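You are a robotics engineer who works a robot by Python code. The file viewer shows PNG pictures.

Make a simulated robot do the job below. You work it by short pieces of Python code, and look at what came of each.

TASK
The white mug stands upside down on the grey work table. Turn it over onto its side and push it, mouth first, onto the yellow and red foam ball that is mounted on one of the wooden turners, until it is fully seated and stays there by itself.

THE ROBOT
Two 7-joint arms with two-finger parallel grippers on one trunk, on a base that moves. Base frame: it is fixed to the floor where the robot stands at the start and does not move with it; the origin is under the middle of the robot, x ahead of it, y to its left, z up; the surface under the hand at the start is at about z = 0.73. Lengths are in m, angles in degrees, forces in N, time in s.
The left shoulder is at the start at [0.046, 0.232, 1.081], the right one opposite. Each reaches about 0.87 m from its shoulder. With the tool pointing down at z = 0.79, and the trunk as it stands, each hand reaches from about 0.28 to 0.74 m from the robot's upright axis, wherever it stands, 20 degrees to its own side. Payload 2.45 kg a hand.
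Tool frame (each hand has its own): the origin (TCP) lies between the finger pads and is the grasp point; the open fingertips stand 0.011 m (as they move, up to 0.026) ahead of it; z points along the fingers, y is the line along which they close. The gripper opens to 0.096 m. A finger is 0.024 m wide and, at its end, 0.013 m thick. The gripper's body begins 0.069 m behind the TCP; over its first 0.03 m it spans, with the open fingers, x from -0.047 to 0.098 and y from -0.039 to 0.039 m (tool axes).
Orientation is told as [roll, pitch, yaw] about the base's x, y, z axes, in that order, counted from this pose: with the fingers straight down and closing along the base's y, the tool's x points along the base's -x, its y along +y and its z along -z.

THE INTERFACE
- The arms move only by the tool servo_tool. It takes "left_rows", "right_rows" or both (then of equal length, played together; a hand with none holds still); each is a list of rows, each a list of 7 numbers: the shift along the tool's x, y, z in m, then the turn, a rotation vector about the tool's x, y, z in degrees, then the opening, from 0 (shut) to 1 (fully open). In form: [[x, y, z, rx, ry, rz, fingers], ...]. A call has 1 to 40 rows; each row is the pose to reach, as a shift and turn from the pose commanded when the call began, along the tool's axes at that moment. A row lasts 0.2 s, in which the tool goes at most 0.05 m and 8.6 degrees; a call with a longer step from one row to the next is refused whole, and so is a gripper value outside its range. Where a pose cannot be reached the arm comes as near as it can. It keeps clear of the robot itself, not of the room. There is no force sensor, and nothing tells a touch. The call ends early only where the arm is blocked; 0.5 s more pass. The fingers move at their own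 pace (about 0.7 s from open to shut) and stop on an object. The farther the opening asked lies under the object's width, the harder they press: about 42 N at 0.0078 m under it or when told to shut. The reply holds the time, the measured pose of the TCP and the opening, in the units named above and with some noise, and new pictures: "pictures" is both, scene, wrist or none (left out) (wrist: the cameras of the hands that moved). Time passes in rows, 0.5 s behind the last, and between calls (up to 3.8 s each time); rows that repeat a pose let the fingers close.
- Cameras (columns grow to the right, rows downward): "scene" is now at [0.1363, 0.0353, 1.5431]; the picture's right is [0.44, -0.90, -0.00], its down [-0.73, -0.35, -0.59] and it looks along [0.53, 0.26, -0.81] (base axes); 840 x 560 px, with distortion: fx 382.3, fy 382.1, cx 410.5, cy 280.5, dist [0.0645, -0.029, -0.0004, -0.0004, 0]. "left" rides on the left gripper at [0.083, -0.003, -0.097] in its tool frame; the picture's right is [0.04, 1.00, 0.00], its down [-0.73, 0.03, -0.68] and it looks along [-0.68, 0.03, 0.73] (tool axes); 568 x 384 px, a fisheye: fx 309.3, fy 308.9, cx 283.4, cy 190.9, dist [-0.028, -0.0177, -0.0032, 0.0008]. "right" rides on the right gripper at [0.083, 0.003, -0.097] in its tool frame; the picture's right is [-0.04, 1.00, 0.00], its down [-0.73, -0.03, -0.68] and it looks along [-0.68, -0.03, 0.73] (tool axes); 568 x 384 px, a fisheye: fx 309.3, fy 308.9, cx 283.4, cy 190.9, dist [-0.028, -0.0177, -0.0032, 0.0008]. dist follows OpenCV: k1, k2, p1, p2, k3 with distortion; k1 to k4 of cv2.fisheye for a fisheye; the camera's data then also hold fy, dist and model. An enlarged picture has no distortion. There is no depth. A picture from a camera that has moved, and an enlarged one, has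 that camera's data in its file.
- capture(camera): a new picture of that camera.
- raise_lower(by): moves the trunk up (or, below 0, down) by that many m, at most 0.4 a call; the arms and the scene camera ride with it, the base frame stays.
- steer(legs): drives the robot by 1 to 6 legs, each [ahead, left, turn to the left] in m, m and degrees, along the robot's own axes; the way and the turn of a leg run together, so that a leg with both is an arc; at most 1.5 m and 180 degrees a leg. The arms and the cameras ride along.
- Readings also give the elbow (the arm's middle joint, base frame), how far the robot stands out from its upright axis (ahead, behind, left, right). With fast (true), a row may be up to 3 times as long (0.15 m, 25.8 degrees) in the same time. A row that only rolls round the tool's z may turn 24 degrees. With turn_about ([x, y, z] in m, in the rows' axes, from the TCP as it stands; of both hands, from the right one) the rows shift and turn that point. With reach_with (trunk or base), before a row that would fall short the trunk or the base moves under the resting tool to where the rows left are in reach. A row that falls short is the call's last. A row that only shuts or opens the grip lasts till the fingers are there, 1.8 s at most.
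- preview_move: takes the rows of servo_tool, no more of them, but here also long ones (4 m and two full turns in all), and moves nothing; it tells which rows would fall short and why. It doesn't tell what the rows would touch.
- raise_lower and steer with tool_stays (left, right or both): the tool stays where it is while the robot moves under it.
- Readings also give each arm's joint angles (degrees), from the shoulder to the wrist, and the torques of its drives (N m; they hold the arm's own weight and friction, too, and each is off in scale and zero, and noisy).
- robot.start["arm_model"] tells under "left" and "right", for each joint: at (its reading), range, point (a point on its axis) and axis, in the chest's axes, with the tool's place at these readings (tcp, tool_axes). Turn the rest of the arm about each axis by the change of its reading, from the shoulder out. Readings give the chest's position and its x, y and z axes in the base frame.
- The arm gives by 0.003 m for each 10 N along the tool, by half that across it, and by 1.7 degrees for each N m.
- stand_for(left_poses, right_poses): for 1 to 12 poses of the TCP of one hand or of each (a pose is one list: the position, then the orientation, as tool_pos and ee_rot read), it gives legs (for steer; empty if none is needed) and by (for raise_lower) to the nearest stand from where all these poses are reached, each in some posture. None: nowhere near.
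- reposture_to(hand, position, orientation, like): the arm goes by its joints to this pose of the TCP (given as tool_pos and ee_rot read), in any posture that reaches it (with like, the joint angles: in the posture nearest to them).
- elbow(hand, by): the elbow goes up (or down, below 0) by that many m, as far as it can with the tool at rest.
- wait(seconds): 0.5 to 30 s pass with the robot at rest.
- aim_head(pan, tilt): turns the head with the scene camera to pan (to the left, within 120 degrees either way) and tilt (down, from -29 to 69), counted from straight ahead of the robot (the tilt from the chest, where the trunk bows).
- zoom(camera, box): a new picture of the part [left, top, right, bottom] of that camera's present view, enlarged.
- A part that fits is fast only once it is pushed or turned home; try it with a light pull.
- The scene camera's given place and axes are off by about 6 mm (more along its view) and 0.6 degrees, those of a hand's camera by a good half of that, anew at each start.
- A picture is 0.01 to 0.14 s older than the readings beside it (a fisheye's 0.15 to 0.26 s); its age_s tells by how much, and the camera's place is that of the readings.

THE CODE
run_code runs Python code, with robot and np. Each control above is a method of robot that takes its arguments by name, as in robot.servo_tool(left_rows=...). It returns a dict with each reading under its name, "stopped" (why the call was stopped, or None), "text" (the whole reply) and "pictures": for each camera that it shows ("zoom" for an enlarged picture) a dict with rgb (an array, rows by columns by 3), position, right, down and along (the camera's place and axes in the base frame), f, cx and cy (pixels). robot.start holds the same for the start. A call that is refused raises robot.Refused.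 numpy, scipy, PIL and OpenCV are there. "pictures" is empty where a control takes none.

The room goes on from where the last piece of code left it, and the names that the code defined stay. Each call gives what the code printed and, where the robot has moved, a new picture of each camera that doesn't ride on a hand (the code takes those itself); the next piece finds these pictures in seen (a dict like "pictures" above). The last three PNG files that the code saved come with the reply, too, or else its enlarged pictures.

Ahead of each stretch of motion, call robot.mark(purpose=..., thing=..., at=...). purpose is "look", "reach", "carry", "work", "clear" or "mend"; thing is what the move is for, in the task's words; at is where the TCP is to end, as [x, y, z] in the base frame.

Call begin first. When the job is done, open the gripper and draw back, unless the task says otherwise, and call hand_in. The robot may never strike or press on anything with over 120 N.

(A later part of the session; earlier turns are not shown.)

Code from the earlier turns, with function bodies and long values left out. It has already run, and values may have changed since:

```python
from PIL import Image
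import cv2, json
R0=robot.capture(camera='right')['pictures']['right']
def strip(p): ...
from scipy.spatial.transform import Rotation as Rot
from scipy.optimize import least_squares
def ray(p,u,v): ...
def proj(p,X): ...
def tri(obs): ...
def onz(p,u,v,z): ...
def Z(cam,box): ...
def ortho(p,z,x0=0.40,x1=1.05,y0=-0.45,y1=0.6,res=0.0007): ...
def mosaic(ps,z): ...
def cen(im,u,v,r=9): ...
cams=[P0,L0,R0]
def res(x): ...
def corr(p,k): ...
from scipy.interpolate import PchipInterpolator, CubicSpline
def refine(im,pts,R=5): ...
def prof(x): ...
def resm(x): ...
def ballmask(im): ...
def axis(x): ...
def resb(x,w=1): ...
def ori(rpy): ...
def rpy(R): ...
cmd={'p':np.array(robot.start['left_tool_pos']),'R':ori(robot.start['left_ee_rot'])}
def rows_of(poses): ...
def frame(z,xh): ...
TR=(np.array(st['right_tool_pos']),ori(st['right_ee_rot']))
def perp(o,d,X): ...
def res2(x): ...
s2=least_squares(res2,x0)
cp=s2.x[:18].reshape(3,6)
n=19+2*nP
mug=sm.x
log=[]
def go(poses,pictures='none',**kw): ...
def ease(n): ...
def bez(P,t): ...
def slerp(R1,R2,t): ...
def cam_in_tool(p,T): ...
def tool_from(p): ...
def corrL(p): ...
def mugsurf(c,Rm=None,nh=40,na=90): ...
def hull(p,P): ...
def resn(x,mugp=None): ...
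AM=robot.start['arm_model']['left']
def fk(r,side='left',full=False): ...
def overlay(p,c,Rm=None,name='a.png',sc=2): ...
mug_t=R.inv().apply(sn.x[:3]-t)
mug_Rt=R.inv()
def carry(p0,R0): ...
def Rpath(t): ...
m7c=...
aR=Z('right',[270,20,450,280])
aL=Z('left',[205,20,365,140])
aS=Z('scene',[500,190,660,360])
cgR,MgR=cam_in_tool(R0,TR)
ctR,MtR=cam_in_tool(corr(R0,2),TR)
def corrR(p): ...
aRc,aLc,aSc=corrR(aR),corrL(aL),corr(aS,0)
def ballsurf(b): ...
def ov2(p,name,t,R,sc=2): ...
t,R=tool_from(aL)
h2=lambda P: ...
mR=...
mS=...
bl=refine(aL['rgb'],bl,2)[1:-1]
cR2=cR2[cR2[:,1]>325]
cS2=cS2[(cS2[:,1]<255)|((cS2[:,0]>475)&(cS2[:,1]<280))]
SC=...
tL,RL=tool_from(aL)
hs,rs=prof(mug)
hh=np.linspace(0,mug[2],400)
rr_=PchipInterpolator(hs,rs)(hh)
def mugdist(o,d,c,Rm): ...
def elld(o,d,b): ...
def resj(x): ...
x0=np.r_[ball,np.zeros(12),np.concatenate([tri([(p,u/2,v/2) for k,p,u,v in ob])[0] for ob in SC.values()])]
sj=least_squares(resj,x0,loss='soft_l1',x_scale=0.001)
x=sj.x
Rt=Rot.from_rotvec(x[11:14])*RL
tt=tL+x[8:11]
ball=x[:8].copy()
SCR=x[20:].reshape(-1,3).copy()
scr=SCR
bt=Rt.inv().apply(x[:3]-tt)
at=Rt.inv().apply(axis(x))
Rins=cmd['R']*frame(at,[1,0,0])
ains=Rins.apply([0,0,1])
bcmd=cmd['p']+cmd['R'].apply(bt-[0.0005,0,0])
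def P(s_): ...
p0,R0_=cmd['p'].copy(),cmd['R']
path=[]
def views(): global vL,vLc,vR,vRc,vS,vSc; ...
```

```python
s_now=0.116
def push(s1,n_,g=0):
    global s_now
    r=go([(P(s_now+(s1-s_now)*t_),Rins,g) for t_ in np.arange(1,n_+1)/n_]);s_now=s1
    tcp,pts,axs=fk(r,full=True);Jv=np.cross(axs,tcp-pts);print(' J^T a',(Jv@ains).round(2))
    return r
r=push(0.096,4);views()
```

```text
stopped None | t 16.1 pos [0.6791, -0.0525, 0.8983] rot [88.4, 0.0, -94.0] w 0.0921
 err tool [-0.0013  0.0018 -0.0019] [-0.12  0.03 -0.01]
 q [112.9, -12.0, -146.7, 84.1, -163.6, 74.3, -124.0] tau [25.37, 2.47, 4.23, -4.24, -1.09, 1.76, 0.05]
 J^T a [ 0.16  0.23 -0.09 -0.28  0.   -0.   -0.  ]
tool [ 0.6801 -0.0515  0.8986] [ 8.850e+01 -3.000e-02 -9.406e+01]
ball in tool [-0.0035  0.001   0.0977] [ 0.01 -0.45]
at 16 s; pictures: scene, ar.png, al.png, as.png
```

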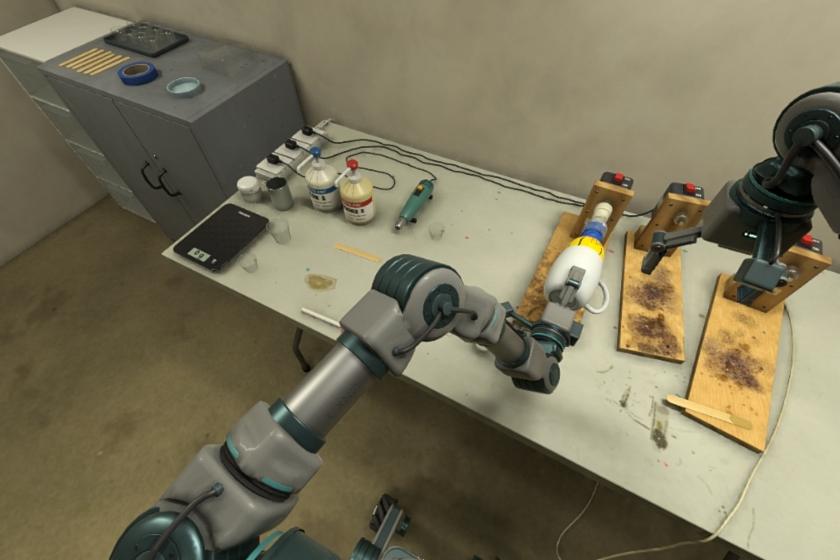

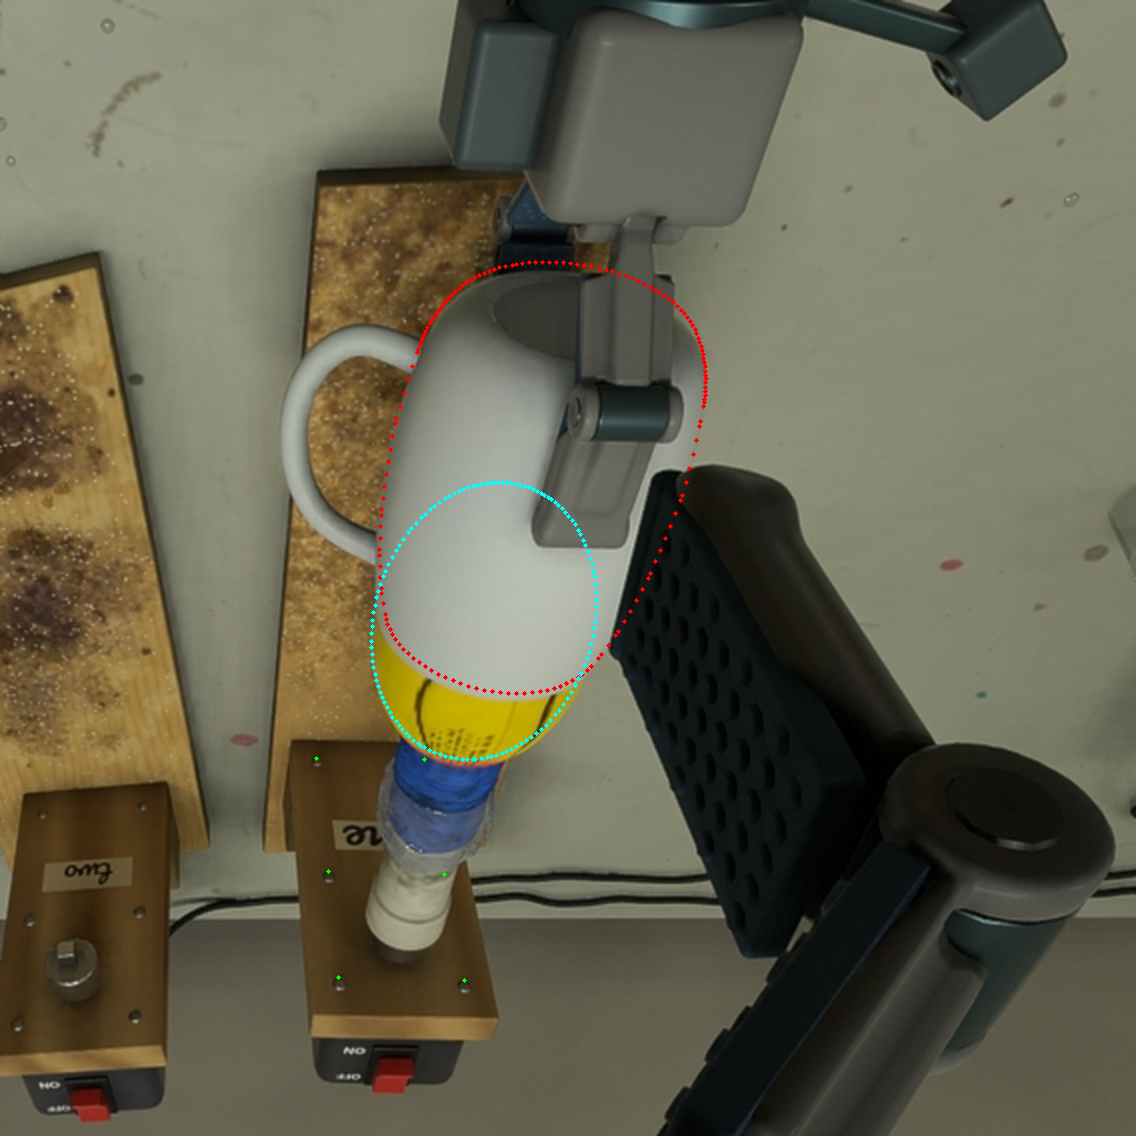

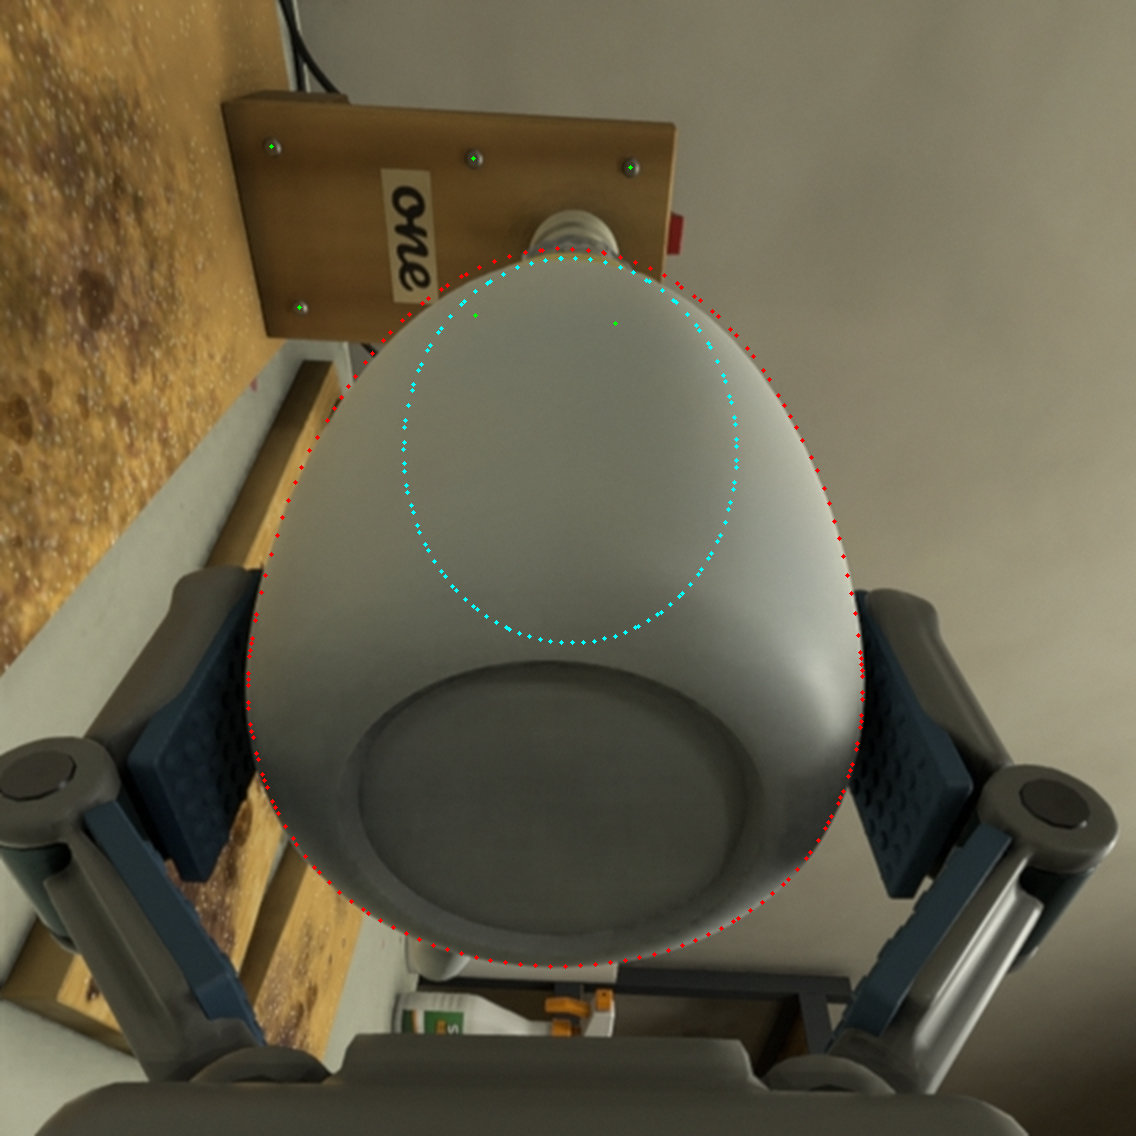

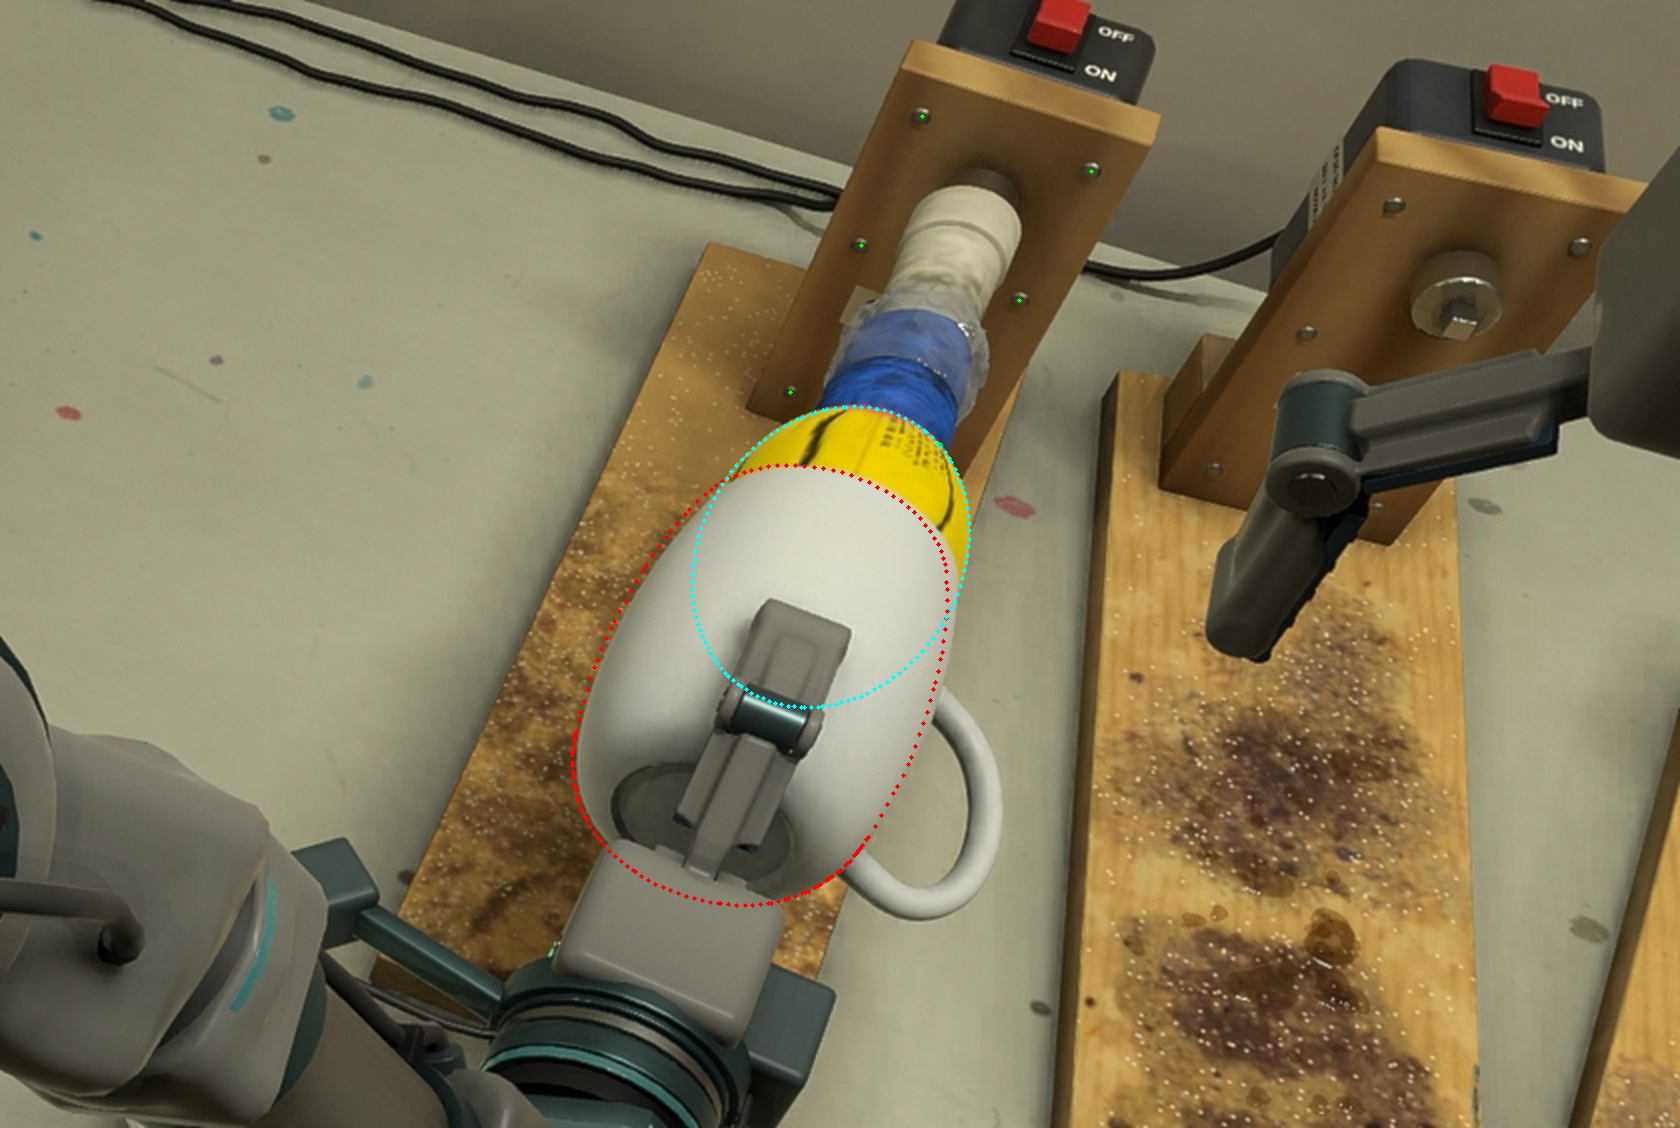

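```python
print(r['text'])
def fkq(q,rd):
    A=AM;Rr=Rot.identity();tt=np.zeros(3)
    for i in range(7):
        p=Rr.apply(A['point'][i])+tt;ax=Rr.apply(A['axis'][i]);ax/=np.linalg.norm(ax)
        Ri=Rot.from_rotvec(ax*np.radians(q[i]-A['at'][i]));Rr=Ri*Rr;tt=Ri.apply(tt-p)+p
    Cm=Rot.from_matrix(np.array(rd['chest axes']).T)
    return np.array(rd['chest position'])+Cm.apply(Rr.apply(A['tcp'])+tt), Cm*Rr*Rot.from_matrix(np.array(A['tool_axes']).T)
q0=np.array(r['left_joint angles']);pq,Rq=fkq(q0,r)
for adv in(0,0.03,0.06,0.075,-0.15):
  for q2 in(-23,-16,-12,-8,-4):
    def f(v):
        q=np.r_[v[0],q2,v[1:]];p,R=fkq(q,r);return np.r_[(p-pq-ains*adv)*1000,np.degrees((Rq.inv()*R).as_rotvec())]
    so=least_squares(f,np.r_[q0[0],q0[2:]]);print(adv,np.r_[so.x[0],q2,so.x[1:]].round(1),round(so.cost,3))
for s_ in(0.07,0.05,0.035,0.02): print(s_,robot.preview_move(left_rows=rows_of([(P(s_),Rins,0)]))['text'])
```

```text
clock: 16.1
left_tool_pos: [0.6791, -0.0525, 0.8983]
left_ee_rot: [88.4, 0.0, -94.0]
left_grip_width: 0.0921
left_joint angles: [112.9, -12.0, -146.7, 84.1, -163.6, 74.3, -124.0]
left_joint torques: [25.37, 2.47, 4.23, -4.24, -1.09, 1.76, 0.05]
left_elbow: [0.3706, 0.1475, 1.1533]
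right_tool_pos: [0.5574, -0.16, 1.1442]
right_ee_rot: [0.0, 0.2, 0.0]
right_grip_width: 0.0959
right_joint angles: [120.3, 25.3, -81.2, 69.1, -75.8, 114.5, -131.5]
right_joint torques: [21.36, -1.91, 3.85, -0.51, 0.09, 0.19, 0.35]
right_elbow: [0.3416, -0.3513, 1.2168]
left joints allow a turn about the tool's z of: [40.0, -290.0]
trunk travel left (down, up): [-0.254, 0.312]
robot x, y, heading: [-0.0007, 0.0014, 0.1]
stands out: [0.695, 0.304, 0.297, 0.429]
chest position: [0.0324, -0.0018, 1.0864]
chest axes: [[0.9919, 0.0002, -0.1269], [0.0, 1.0, 0.0016], [0.1269, -0.0016, 0.9919]]
head pan, tilt: [25.9, 53.7]
0 [ 118.7  -23.  -159.6   84.1 -153.8   69.5 -111. ] 0.0
0 [ 115.4  -16.  -151.6   84.1 -159.8   72.7 -119. ] 0.0
0 [ 112.9  -12.  -146.7   84.1 -163.6   74.3 -124. ] 0.0
0 [ 110.    -8.  -141.3   84.1 -167.7   75.6 -129.3] 0.0
0 [ 106.4   -4.  -135.4   84.1 -172.3   76.6 -135.2] 0.0
0.03 [ 115.8  -23.  -161.7   76.4 -154.    64.3 -112.4] 0.0
0.03 [ 112.7  -16.  -152.5   76.4 -160.4   67.5 -120.7] 0.0
0.03 [ 110.3  -12.  -146.8   76.4 -164.5   69.  -125.8] 0.0
0.03 [ 107.3   -8.  -140.6   76.4 -169.    70.3 -131.4] 0.0
0.03 [ 103.5   -4.  -133.6   76.4 -174.    71.1 -137.5] 0.0
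0.06 [ 112.2  -23.  -163.7   67.6 -153.8   58.9 -114.3] 0.0
0.06 [ 109.3  -16.  -152.8   67.6 -161.1   62.  -122.9] 0.0
0.06 [ 106.8  -12.  -146.1   67.6 -165.7   63.5 -128.3] 0.0
0.06 [ 103.7   -8.  -138.6   67.6 -170.8   64.6 -134.3] 0.0
0.06 [  99.6   -4.  -130.    67.6 -176.7   65.2 -141. ] 0.0
0.075 [ 110.1  -23.  -164.7   62.7 -153.6   56.  -115.5] 0.0
0.075 [ 107.2  -16.  -152.7   62.7 -161.5   59.1 -124.4] 0.0
0.075 [ 104.7  -12.  -145.2   62.7 -166.5   60.5 -130. ] 0.0
0.075 [ 101.4   -8.  -136.8   62.7 -172.2   61.5 -136.2] 0.0
0.075 [  97.    -4.  -126.9   62.7 -178.8   62.  -143.5] 0.0
-0.15 [ 125.7  -23.  -148.1  113.5 -150.1   94.1 -107.3] 0.0
-0.15 [ 120.7  -16.  -143.5  113.5 -156.3   98.2 -115.4] 0.0
-0.15 [ 117.5  -12.  -140.6  113.5 -160.3  100.3 -120.5] 0.0
-0.15 [ 113.9   -8.  -137.3  113.5 -164.6  102.  -126. ] 0.0
-0.15 [ 110.    -4.  -133.6  113.5 -169.5  103.3 -132.1] 0.0
0.07 every row is in reach
0.05 every row is in reach
0.035 every row is in reach
0.02 every row is in reach
at 16 s; pictures: scene
```

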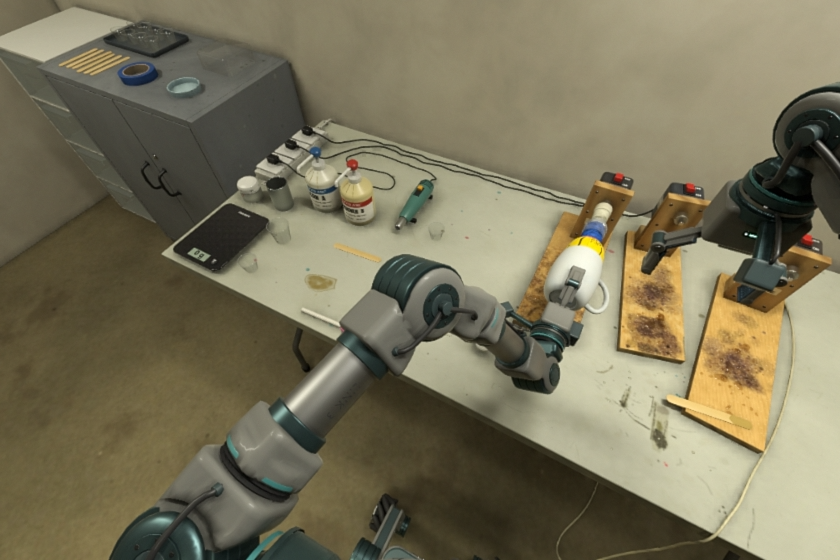

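```python
bcmd=bcmd+Rins.apply([-0.0022,0.0005,0])
def give(r): return -(cmd['R'].inv().apply(np.array(r['left_tool_pos'])-cmd['p']))[2]
r=push(0.072,4)
if give(r)<0.006 and not r['stopped']: r=push(0.052,4)
views()
```

```text
stopped None | t 17.2 pos [0.7031, -0.0558, 0.8995] rot [88.2, 0.0, -93.7] w 0.0921
 err tool [-0.0007  0.0032 -0.0018] [ 0.08  0.33 -0.02]
 q [111.2, -12.8, -147.1, 77.6, -163.2, 69.7, -125.4] tau [25.79, 0.62, 4.44, -5.17, -1.45, 1.64, 0.01]
 J^T a [ 0.16  0.23 -0.09 -0.27 -0.   -0.   -0.  ]
stopped None | t 18.3 pos [0.7227, -0.0577, 0.899] rot [88.1, 0.2, -94.0] w 0.0921
 err tool [-0.0012  0.0033 -0.0021] [0.18 0.04 0.19]
 q [109.7, -12.4, -146.6, 72.6, -164.0, 66.0, -127.2] tau [26.81, 2.05, 3.98, -5.87, -1.08, 1.82, 0.07]
 J^T a [ 0.16  0.24 -0.08 -0.26 -0.   -0.   -0.  ]
tool [ 0.7243 -0.0574  0.8998] [ 88.16   0.12 -93.99]
ball in tool [-0.0012 -0.001   0.0532] [-0.06 -0.11]
at 18 s; pictures: scene, ar.png, al.png, as.png
```

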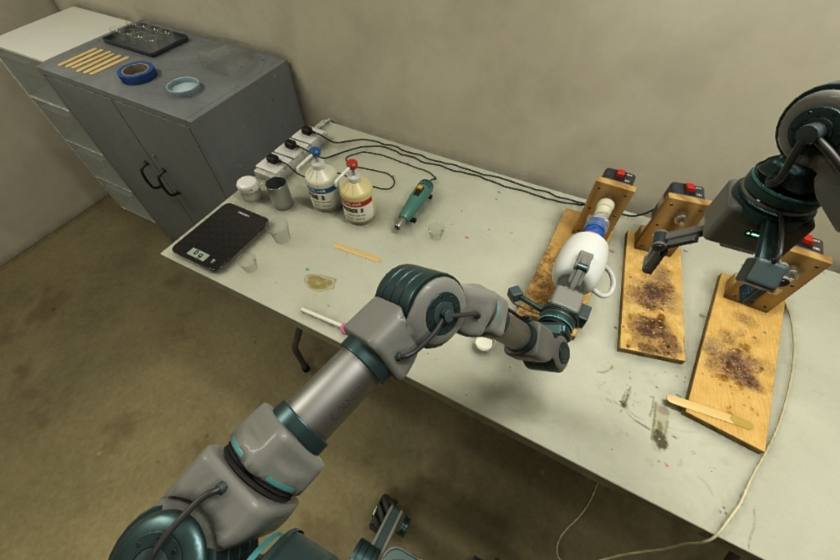

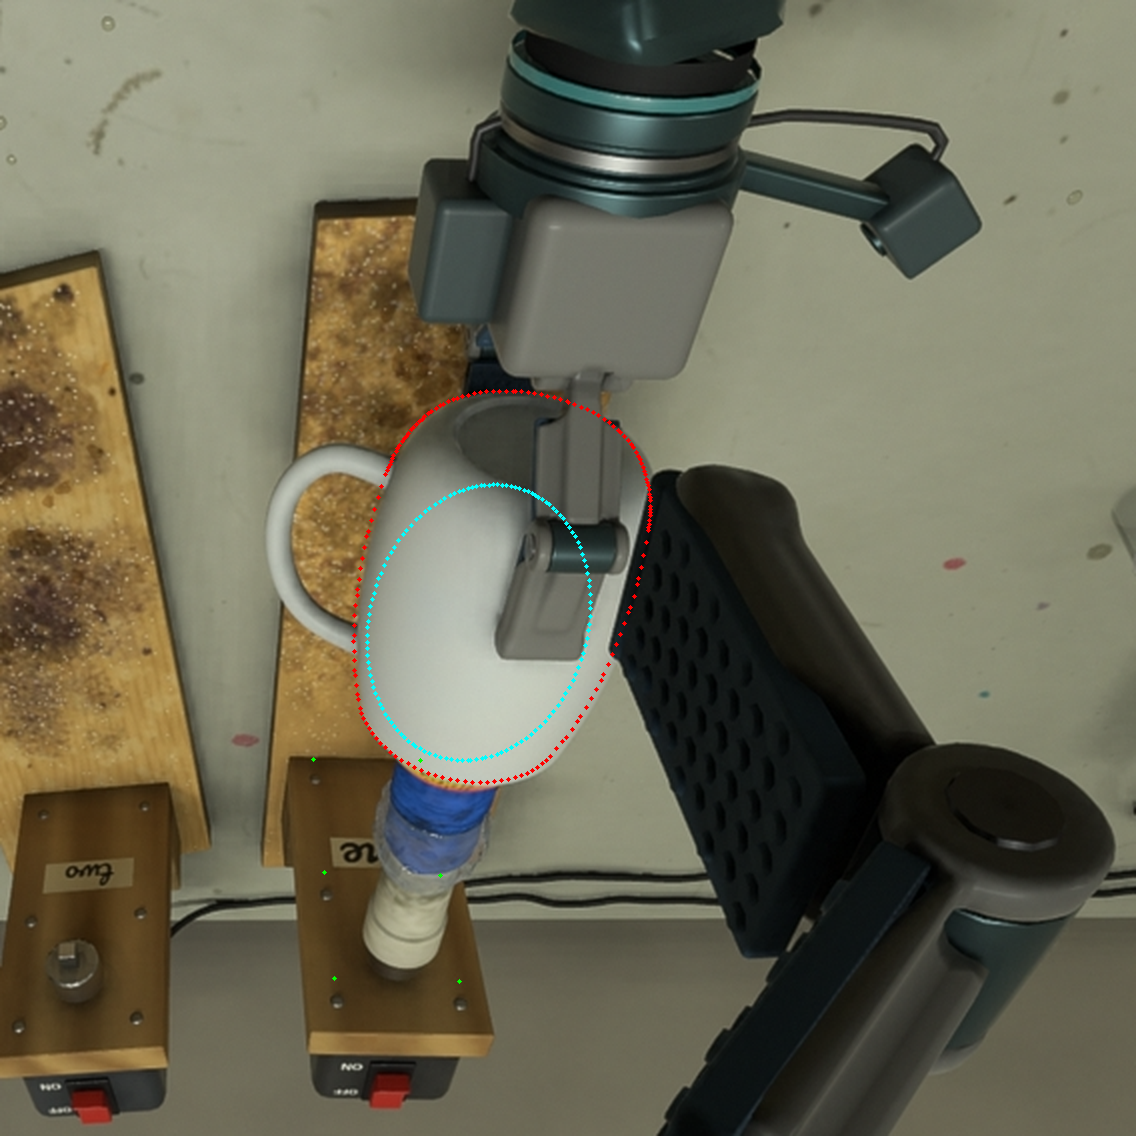

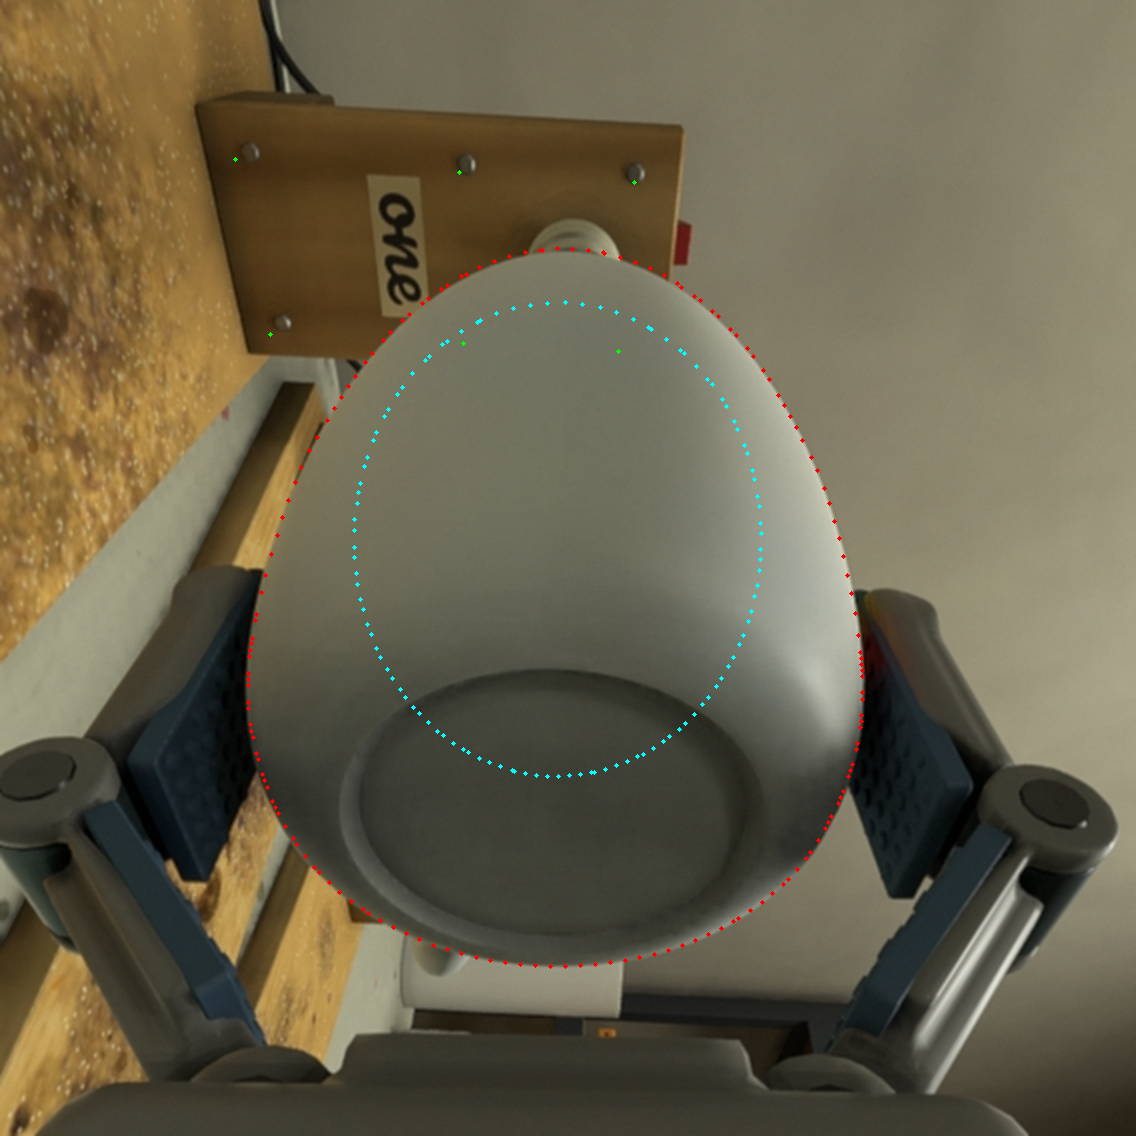

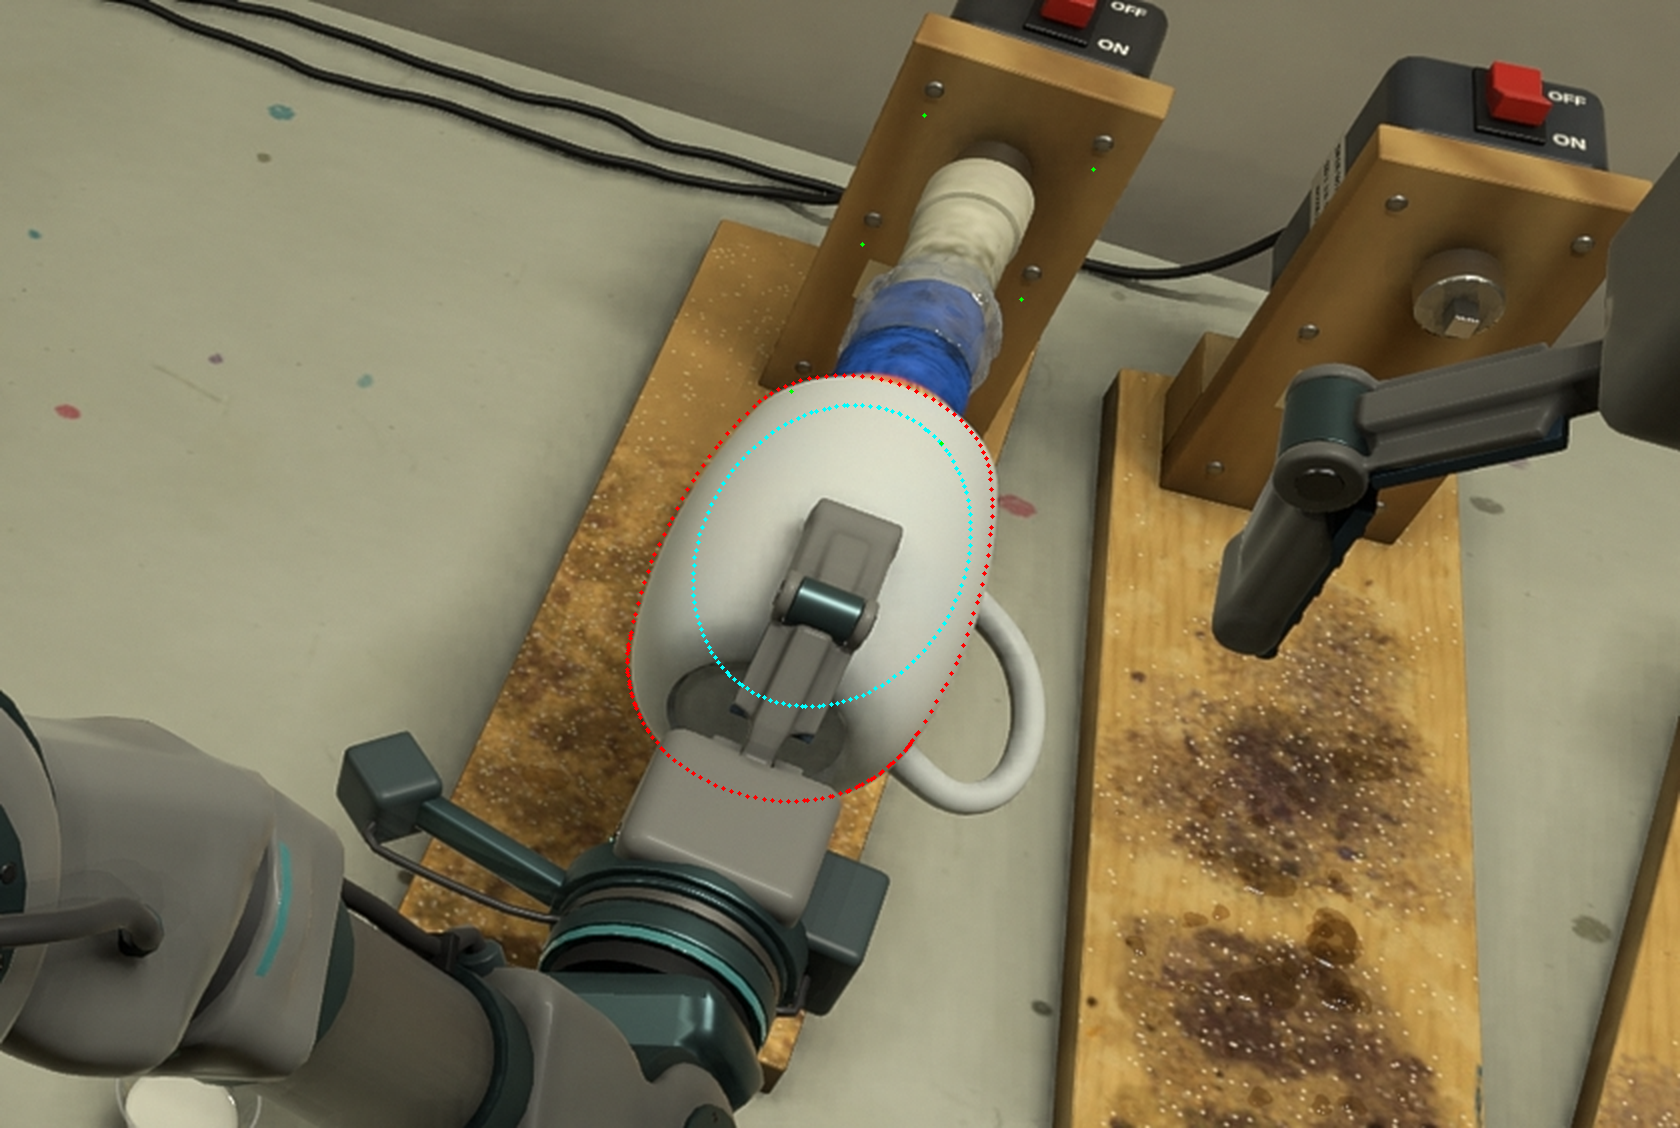

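```python
SC2=[[(vSc,934,89),(vRc,461,1004),(vLc,636,173)],[(vSc,1104,143),(vRc,337,1001)],[(vSc,1032,272),(vRc,326,894)]]
for ob,X in zip(SC2,SCR): 
    Y=tri([(p,u/2-.25,v/2-.25) for p,u,v in ob[:2]]);print(Y,(Y[0]-X).round(4))
# board corners at the start (ortho pictures)
def oray(k,u,v):
    X=np.array([1.05-v*0.0007,0.6-u*0.0007,0.725]);d=X-cams[k]['position'];return cams[k]['position']+cp[k,:3],Rot.from_rotvec(cp[k,3:]).apply(d/np.linalg.norm(d))
def tri2(rs):
    A=sum(np.eye(3)-np.outer(d,d) for o,d in rs);b=sum((np.eye(3)-np.outer(d,d))@o for o,d in rs);X=np.linalg.solve(A,b);return X.round(4),[round(float(np.linalg.norm(perp(o,d,X))),4) for o,d in rs]
print('front left top',tri2([oray(0,835,533),oray(1,849,534),oray(2,814,543)]))
print('front right top',tri2([oray(0,1041,532),oray(1,1057,535),oray(2,1023,544)]))
print('2nd board front left top',tri2([oray(0,1173,487),oray(1,1193,489),oray(2,1157,499)]))
wR=Z('right',[280,50,400,140]);wRc=corrR(wR);wRc['position']=wRc['position']+x[17:20]
print('now front right top',onz(vRc,315/2,218/2,0.7465).round(4),'edge',onz(vRc,264/2,850/2,0.7465).round(4))
print('handle tip',tri([(vRc,280/2,540/2),(vSc,1028/2,715/2)]))
```

```text
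(array([ 0.9854, -0.0494,  0.9211]), [0.0007, 0.0007]) [ 0.0044 -0.0001  0.0094]
(array([ 0.9801, -0.1085,  0.9212]), [0.0006, 0.0006]) [0.0013 0.0006 0.0114]
(array([ 0.9825, -0.1086,  0.8566]), [0.0005, 0.0005]) [0.0036 0.0004 0.0111]
front left top (array([0.6628, 0.0246, 0.7468]), [0.0003, 0.0004, 0.0002])
front right top (array([ 0.6625, -0.1148,  0.7454]), [0.0005, 0.0001, 0.0005])
2nd board front left top (array([ 0.6923, -0.2043,  0.7456]), [0.001, 0.0005, 0.0009])
now front right top [ 0.6763 -0.1128  0.7465] edge [ 1.0815 -0.1362  0.7465]
handle tip (array([ 0.7395, -0.1331,  0.8849]), [0.0024, 0.0024])
at 18 s; pictures: 085_zoom.png
```

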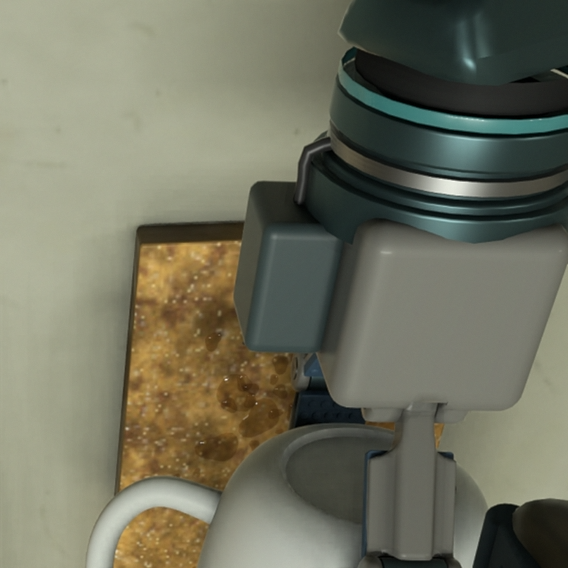

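```python
from scipy.spatial import cKDTree
print([ (onz(vSc,u/2-.25,v/2-.25,X[2])-X).round(4) for (u,v),X in zip([(934,89),(1104,143),(1032,272)],SCR)])
def box(lo,hi,st=0.006):
    g=[np.linspace(l,h,max(2,int((h-l)/st)+1)) for l,h in zip(lo,hi)];G=np.stack(np.meshgrid(*g),-1).reshape(-1,3)
    return G[np.any(np.isclose(G,lo)|np.isclose(G,hi),axis=1)]
def hand(w):
    tip=0.026 if w<0.02 else 0.012;h=w/2
    B=[box([-.035,-.039,-.12],[.035,.039,-.069]),box([-.055,-.03,-.13],[-.03,.03,-.08]),box([-.045,-.045,-.26],[.045,.045,-.12]),box([.06,-.022,-.13],[.11,.022,-.075]),box([.03,-.01,-.14],[.09,.01,-.11])]
    for sg in(1,-1):
        B+=[box([-.012,h,tip-.04],[.012,h+.013,tip])*[1,sg,1],box([-.016,h+.004,tip-.06],[.016,h+.028,tip-.038])*[1,sg,1],box([-.014,min(h,.02),-.069],[.014,max(h+.02,.035),tip-.055])*[1,sg,1]]
    return np.concatenate(B)
tLn,RLn=tool_from(vL);tLn=tLn+x[8:11]
hd=np.array([-np.cos(np.radians(24)),-np.sin(np.radians(24)),0])
th=np.linspace(-np.pi/2,np.pi/2,30);hc=np.array([hd*(0.045+0.042*np.cos(a_))+[0,0,0.027+0.042*np.sin(a_)] for a_ in th])
hp=np.concatenate([hc+0.006*np.array(d) for d in np.r_[np.eye(3),-np.eye(3)]])
Lpts=np.concatenate([hand(0.092),mug_Rt.apply(mugsurf(np.zeros(3)))+mug_t,hp]);Lw=np.concatenate([tLn+RLn.apply(Lpts+[0,0,dz]) for dz in(0,0.02,0.04)])
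tree=cKDTree(Lw);HR=hand(0.0)
cmdR={'p':np.array(robot.start['right_tool_pos']),'R':ori(robot.start['right_ee_rot'])}
def rows_R(poses): return [[*map(float,cmdR['R'].inv().apply(np.array(p)-cmdR['p'])),*map(float,np.degrees((cmdR['R'].inv()*R).as_rotvec())),float(g)] for p,R,g in poses]
def Rpose(Q,roll,yaw):
    R=ori([roll,0,yaw]);return np.array(Q)-R.apply([0,-0.013,0.026]),R
for Q in([0.712,-0.1,0.746],):
  for roll in(35,45,52):
    for yaw in(-20,-30,-40):
        p,R=Rpose(Q,roll,yaw);W=p+R.apply(HR);d,i=tree.query(W)
        low=W[HR[:,2]<-0.01][:,2].min()
        print(roll,yaw,p.round(3),'clear',d.min().round(3),HR[d.argmin()].round(3),'lowest',W[:,2].min().round(3),low.round(3),robot.preview_move(right_rows=rows_R([(p+[0,-0.06,0.08],R,0),(p,R,0),(p-[0,0,0.01],R,0)]))['text'][:150])
im=vR['rgb'].copy()
for q in proj(vRc,tLn+RLn.apply(np.r_[hc,hand(0.092)[::7]])): cv2.circle(im,tuple(int(round(v)) for v in q),1,(255,0,0),-1)
Image.fromarray(im).save('a.png')
```

```text
[array([ 0.0159, -0.001 ,  0.    ]), array([ 0.0161, -0.0017,  0.    ]), array([ 0.0165, -0.0017,  0.    ])]
35 -20 [ 0.711 -0.104  0.775] clear 0.001 [-0.035  0.027 -0.088] lowest 0.746 0.769 every row is in reach
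35 -30 [ 0.71  -0.104  0.775] clear 0.001 [-0.029  0.039 -0.088] lowest 0.746 0.769 every row is in reach
35 -40 [ 0.709 -0.103  0.775] clear 0.0 [ 0.11  -0.016 -0.112] lowest 0.746 0.769 every row is in reach
45 -20 [ 0.709 -0.109  0.774] clear 0.007 [-0.029  0.039 -0.069] lowest 0.746 0.762 every row is in reach
45 -30 [ 0.707 -0.108  0.774] clear 0.005 [ 0.11   0.022 -0.093] lowest 0.746 0.762 every row is in reach
45 -40 [ 0.706 -0.107  0.774] clear 0.001 [ 0.098  0.022 -0.112] lowest 0.746 0.762 every row is in reach
52 -20 [ 0.708 -0.112  0.772] clear 0.019 [-0.029  0.039 -0.069] lowest 0.746 0.758 every row is in reach
52 -30 [ 0.706 -0.111  0.772] clear 0.018 [ 0.11   0.022 -0.087] lowest 0.746 0.758 every row is in reach
52 -40 [ 0.704 -0.11   0.772] clear 0.003 [ 0.11   0.022 -0.106] lowest 0.746 0.758 every row is in reach
at 18 s; pictures: scene, a.png
```

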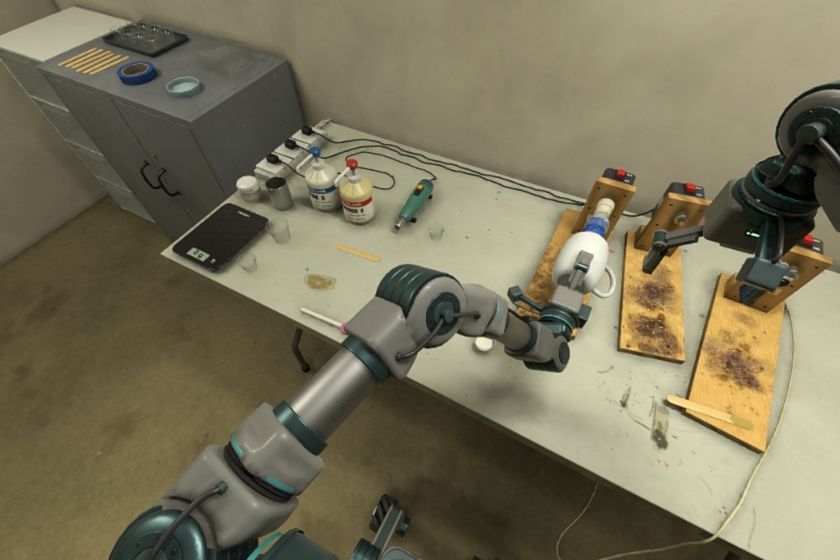

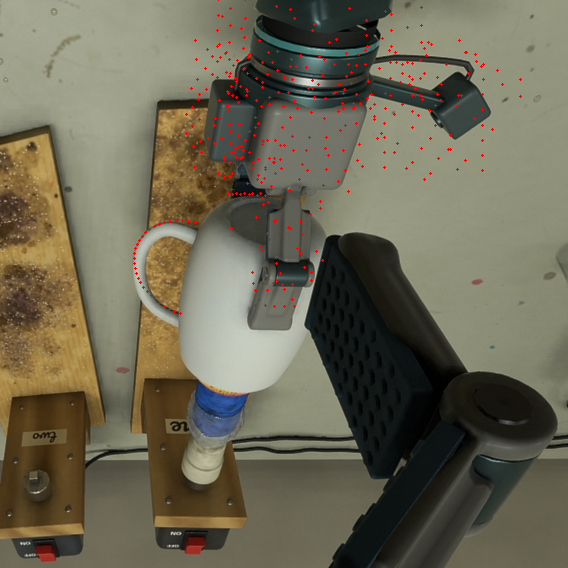

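```python
pQ,RQ=Rpose([0.712,-0.102,0.746],54,-22)
p0,R0_=cmdR['p'].copy(),cmdR['R'];pe=pQ+[0,0,0.010]
path=[(bez([p0,[0.58,-0.25,0.98],pe+[-0.045,-0.13,0.04],pe],t_),slerp(R0_,RQ,min(1,t_*1.2)),max(0,1-t_*2.5)) for t_ in ease(18)]
tree0=cKDTree(tLn+RLn.apply(Lpts))
print([round(float(tree0.query(p+R.apply(hand(0.096*g)))[0].min()),3) for p,R,g in path],tree.query(pQ+RQ.apply(HR))[0].min())
print([round(float((p+R.apply(HR))[:,2].min()),3) for p,R,g in path])
pv=robot.preview_move(right_rows=rows_R(path+[(pQ-[0,0,0.01],RQ,0)]));print(pv['text'])
def goR(poses):
    r=robot.servo_tool(right_rows=rows_R(poses));cmdR['p']=np.array(poses[-1][0],float);cmdR['R']=poses[-1][1];log.append(r)
    print('stopped',r['stopped'],'| t',r['clock'],'pos',r['right_tool_pos'],'rot',r['right_ee_rot'],'w',r['right_grip_width'])
    print(' err base',(np.array(r['right_tool_pos'])-cmdR['p']).round(4),np.degrees((cmdR['R'].inv()*ori(r['right_ee_rot'])).as_rotvec()).round(2))
    print(' q',r['right_joint angles'],'tau',r['right_joint torques']);print(' left',r['left_tool_pos'],r['left_ee_rot'])
    tcp,pts,axs=fk(r,'right',full=True);print(' J^T z',np.cross(axs,tcp-pts)[:,2].round(2))
    return r
if 'every row is in reach' in pv['text'] and min(tree0.query(p+R.apply(hand(0.096*g)))[0].min() for p,R,g in path)>0.012:
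    robot.mark(purpose='reach',thing='wooden turner (steady its base board)',at=[float(v) for v in pQ])
    r=goR(path)
    Image.fromarray(robot.capture(camera='right')['pictures']['right']['rgb']).resize((1136,768),Image.LANCZOS).save('r.png')
    uS=Z('scene',[520,230,680,380]);Image.fromarray(uS['rgb']).save('s.png')
```

```text
[0.182, 0.173, 0.159, 0.142, 0.124, 0.11, 0.092, 0.091, 0.088, 0.08, 0.066, 0.058, 0.046, 0.036, 0.028, 0.025, 0.021, 0.018] 0.024354769498034272
[1.115, 1.104, 1.085, 1.06, 1.029, 0.995, 0.959, 0.922, 0.887, 0.855, 0.828, 0.805, 0.788, 0.775, 0.766, 0.76, 0.757, 0.756]
every row is in reach
stopped None | t 23.2 pos [0.7044, -0.1155, 0.7832] rot [54.0, 0.1, -22.0] w 0.0
 err base [-0.0026 -0.0011  0.0014] [0.   0.06 0.08]
 q [75.2, 28.5, -77.4, 53.3, -57.0, 47.3, -158.1] tau [21.38, 0.49, 4.14, 3.44, 0.71, -0.31, 0.39]
 left [0.7227, -0.0579, 0.899] [88.1, 0.2, -93.9]
 J^T z [ 0.65 -0.05  0.41  0.14  0.11 -0.06  0.  ]
at 23 s; pictures: scene, r.png, s.png
```

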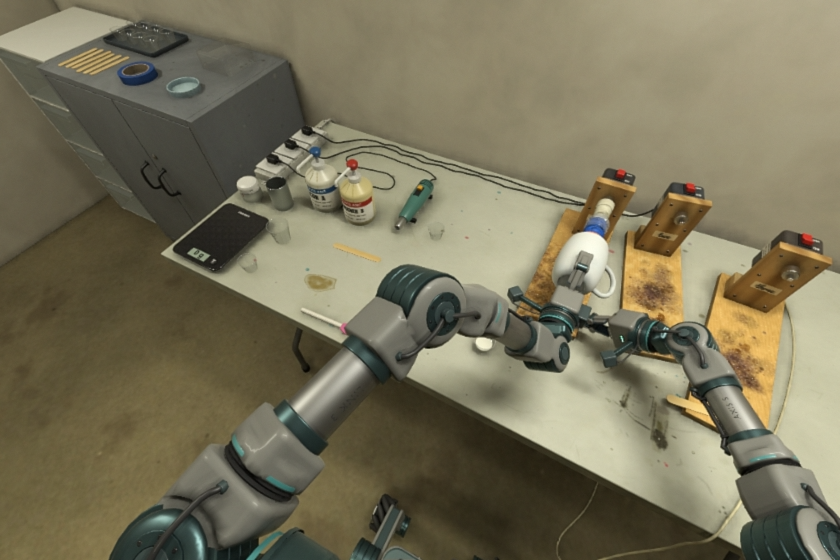

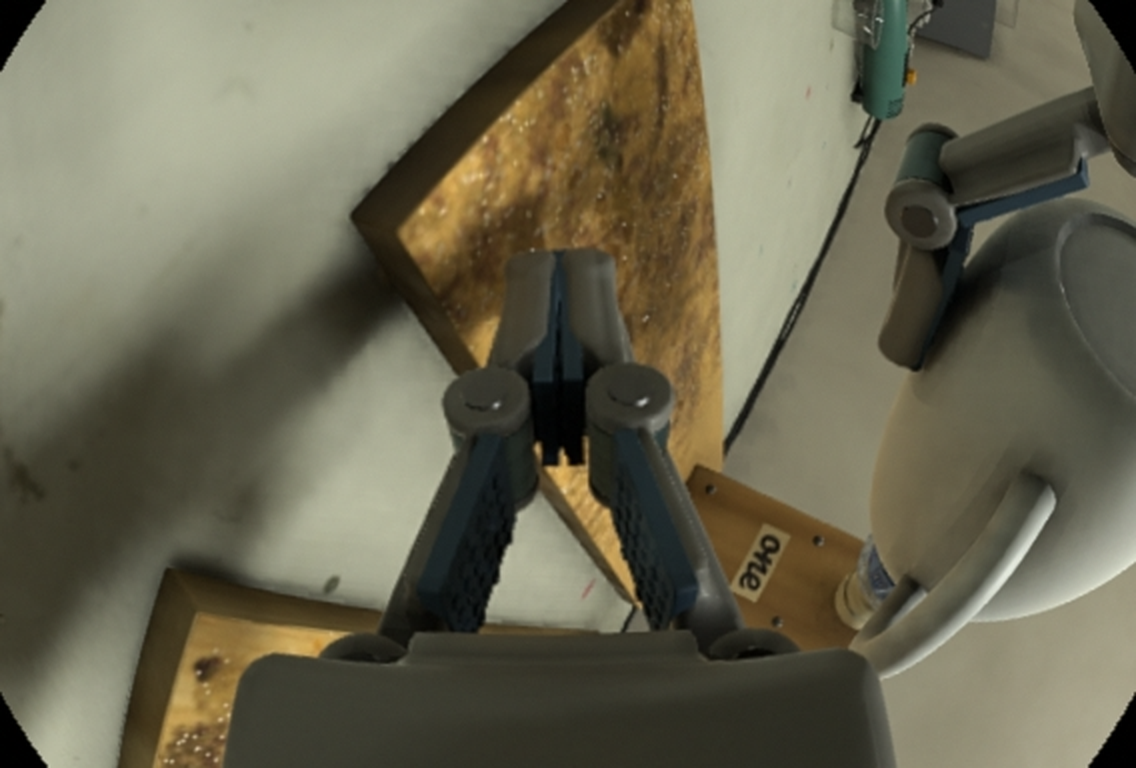

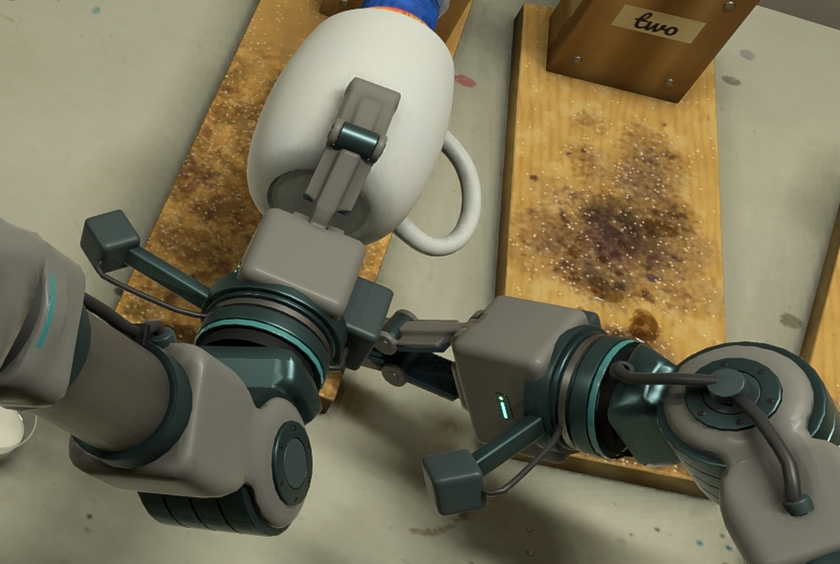

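```python
pr=corrR(robot.capture(camera='right')['pictures']['right'])
print('top corner',onz(pr,397/2,232/2,0.746).round(4),'bottom corner',onz(pr,350/2,215/2,0.728).round(4),'edge',onz(pr,478/2,368/2,0.746).round(4),'2nd',onz(pr,197/2,612/2,0.746).round(4))
robot.mark(purpose='work',thing='wooden turner (hold its base board down)',at=[float(v) for v in pQ+[0,0.003,0]])
p0=cmdR['p'].copy()
r=goR([(p0+np.array(d),RQ,0) for d in([0.001,0.002,-0.005],[0.002,0.003,-0.010],[0.002,0.003,-0.0135],[0.002,0.003,-0.016])])
Image.fromarray(robot.capture(camera='right')['pictures']['right']['rgb']).resize((1136,768),Image.LANCZOS).save('r.png')
```

```text
top corner [ 0.6815 -0.1105  0.746 ] bottom corner [ 0.6816 -0.1101  0.728 ] edge [ 0.7347 -0.1146  0.746 ] 2nd [ 0.6963 -0.2056  0.746 ]
stopped None | t 24.3 pos [0.7079, -0.1129, 0.771] rot [54.3, 0.0, -21.8] w 0.0
 err base [-0.0011 -0.0015  0.0052] [-0.3   0.16 -0.12]
 q [74.0, 26.5, -76.5, 49.9, -56.4, 47.8, -160.7] tau [19.38, 0.83, 2.37, 1.65, 0.02, -0.43, 0.45]
 left [0.7227, -0.0579, 0.8991] [88.1, 0.2, -93.9]
 J^T z [ 0.66 -0.05  0.39  0.15  0.12 -0.06  0.  ]
at 24 s; pictures: scene, r.png
```

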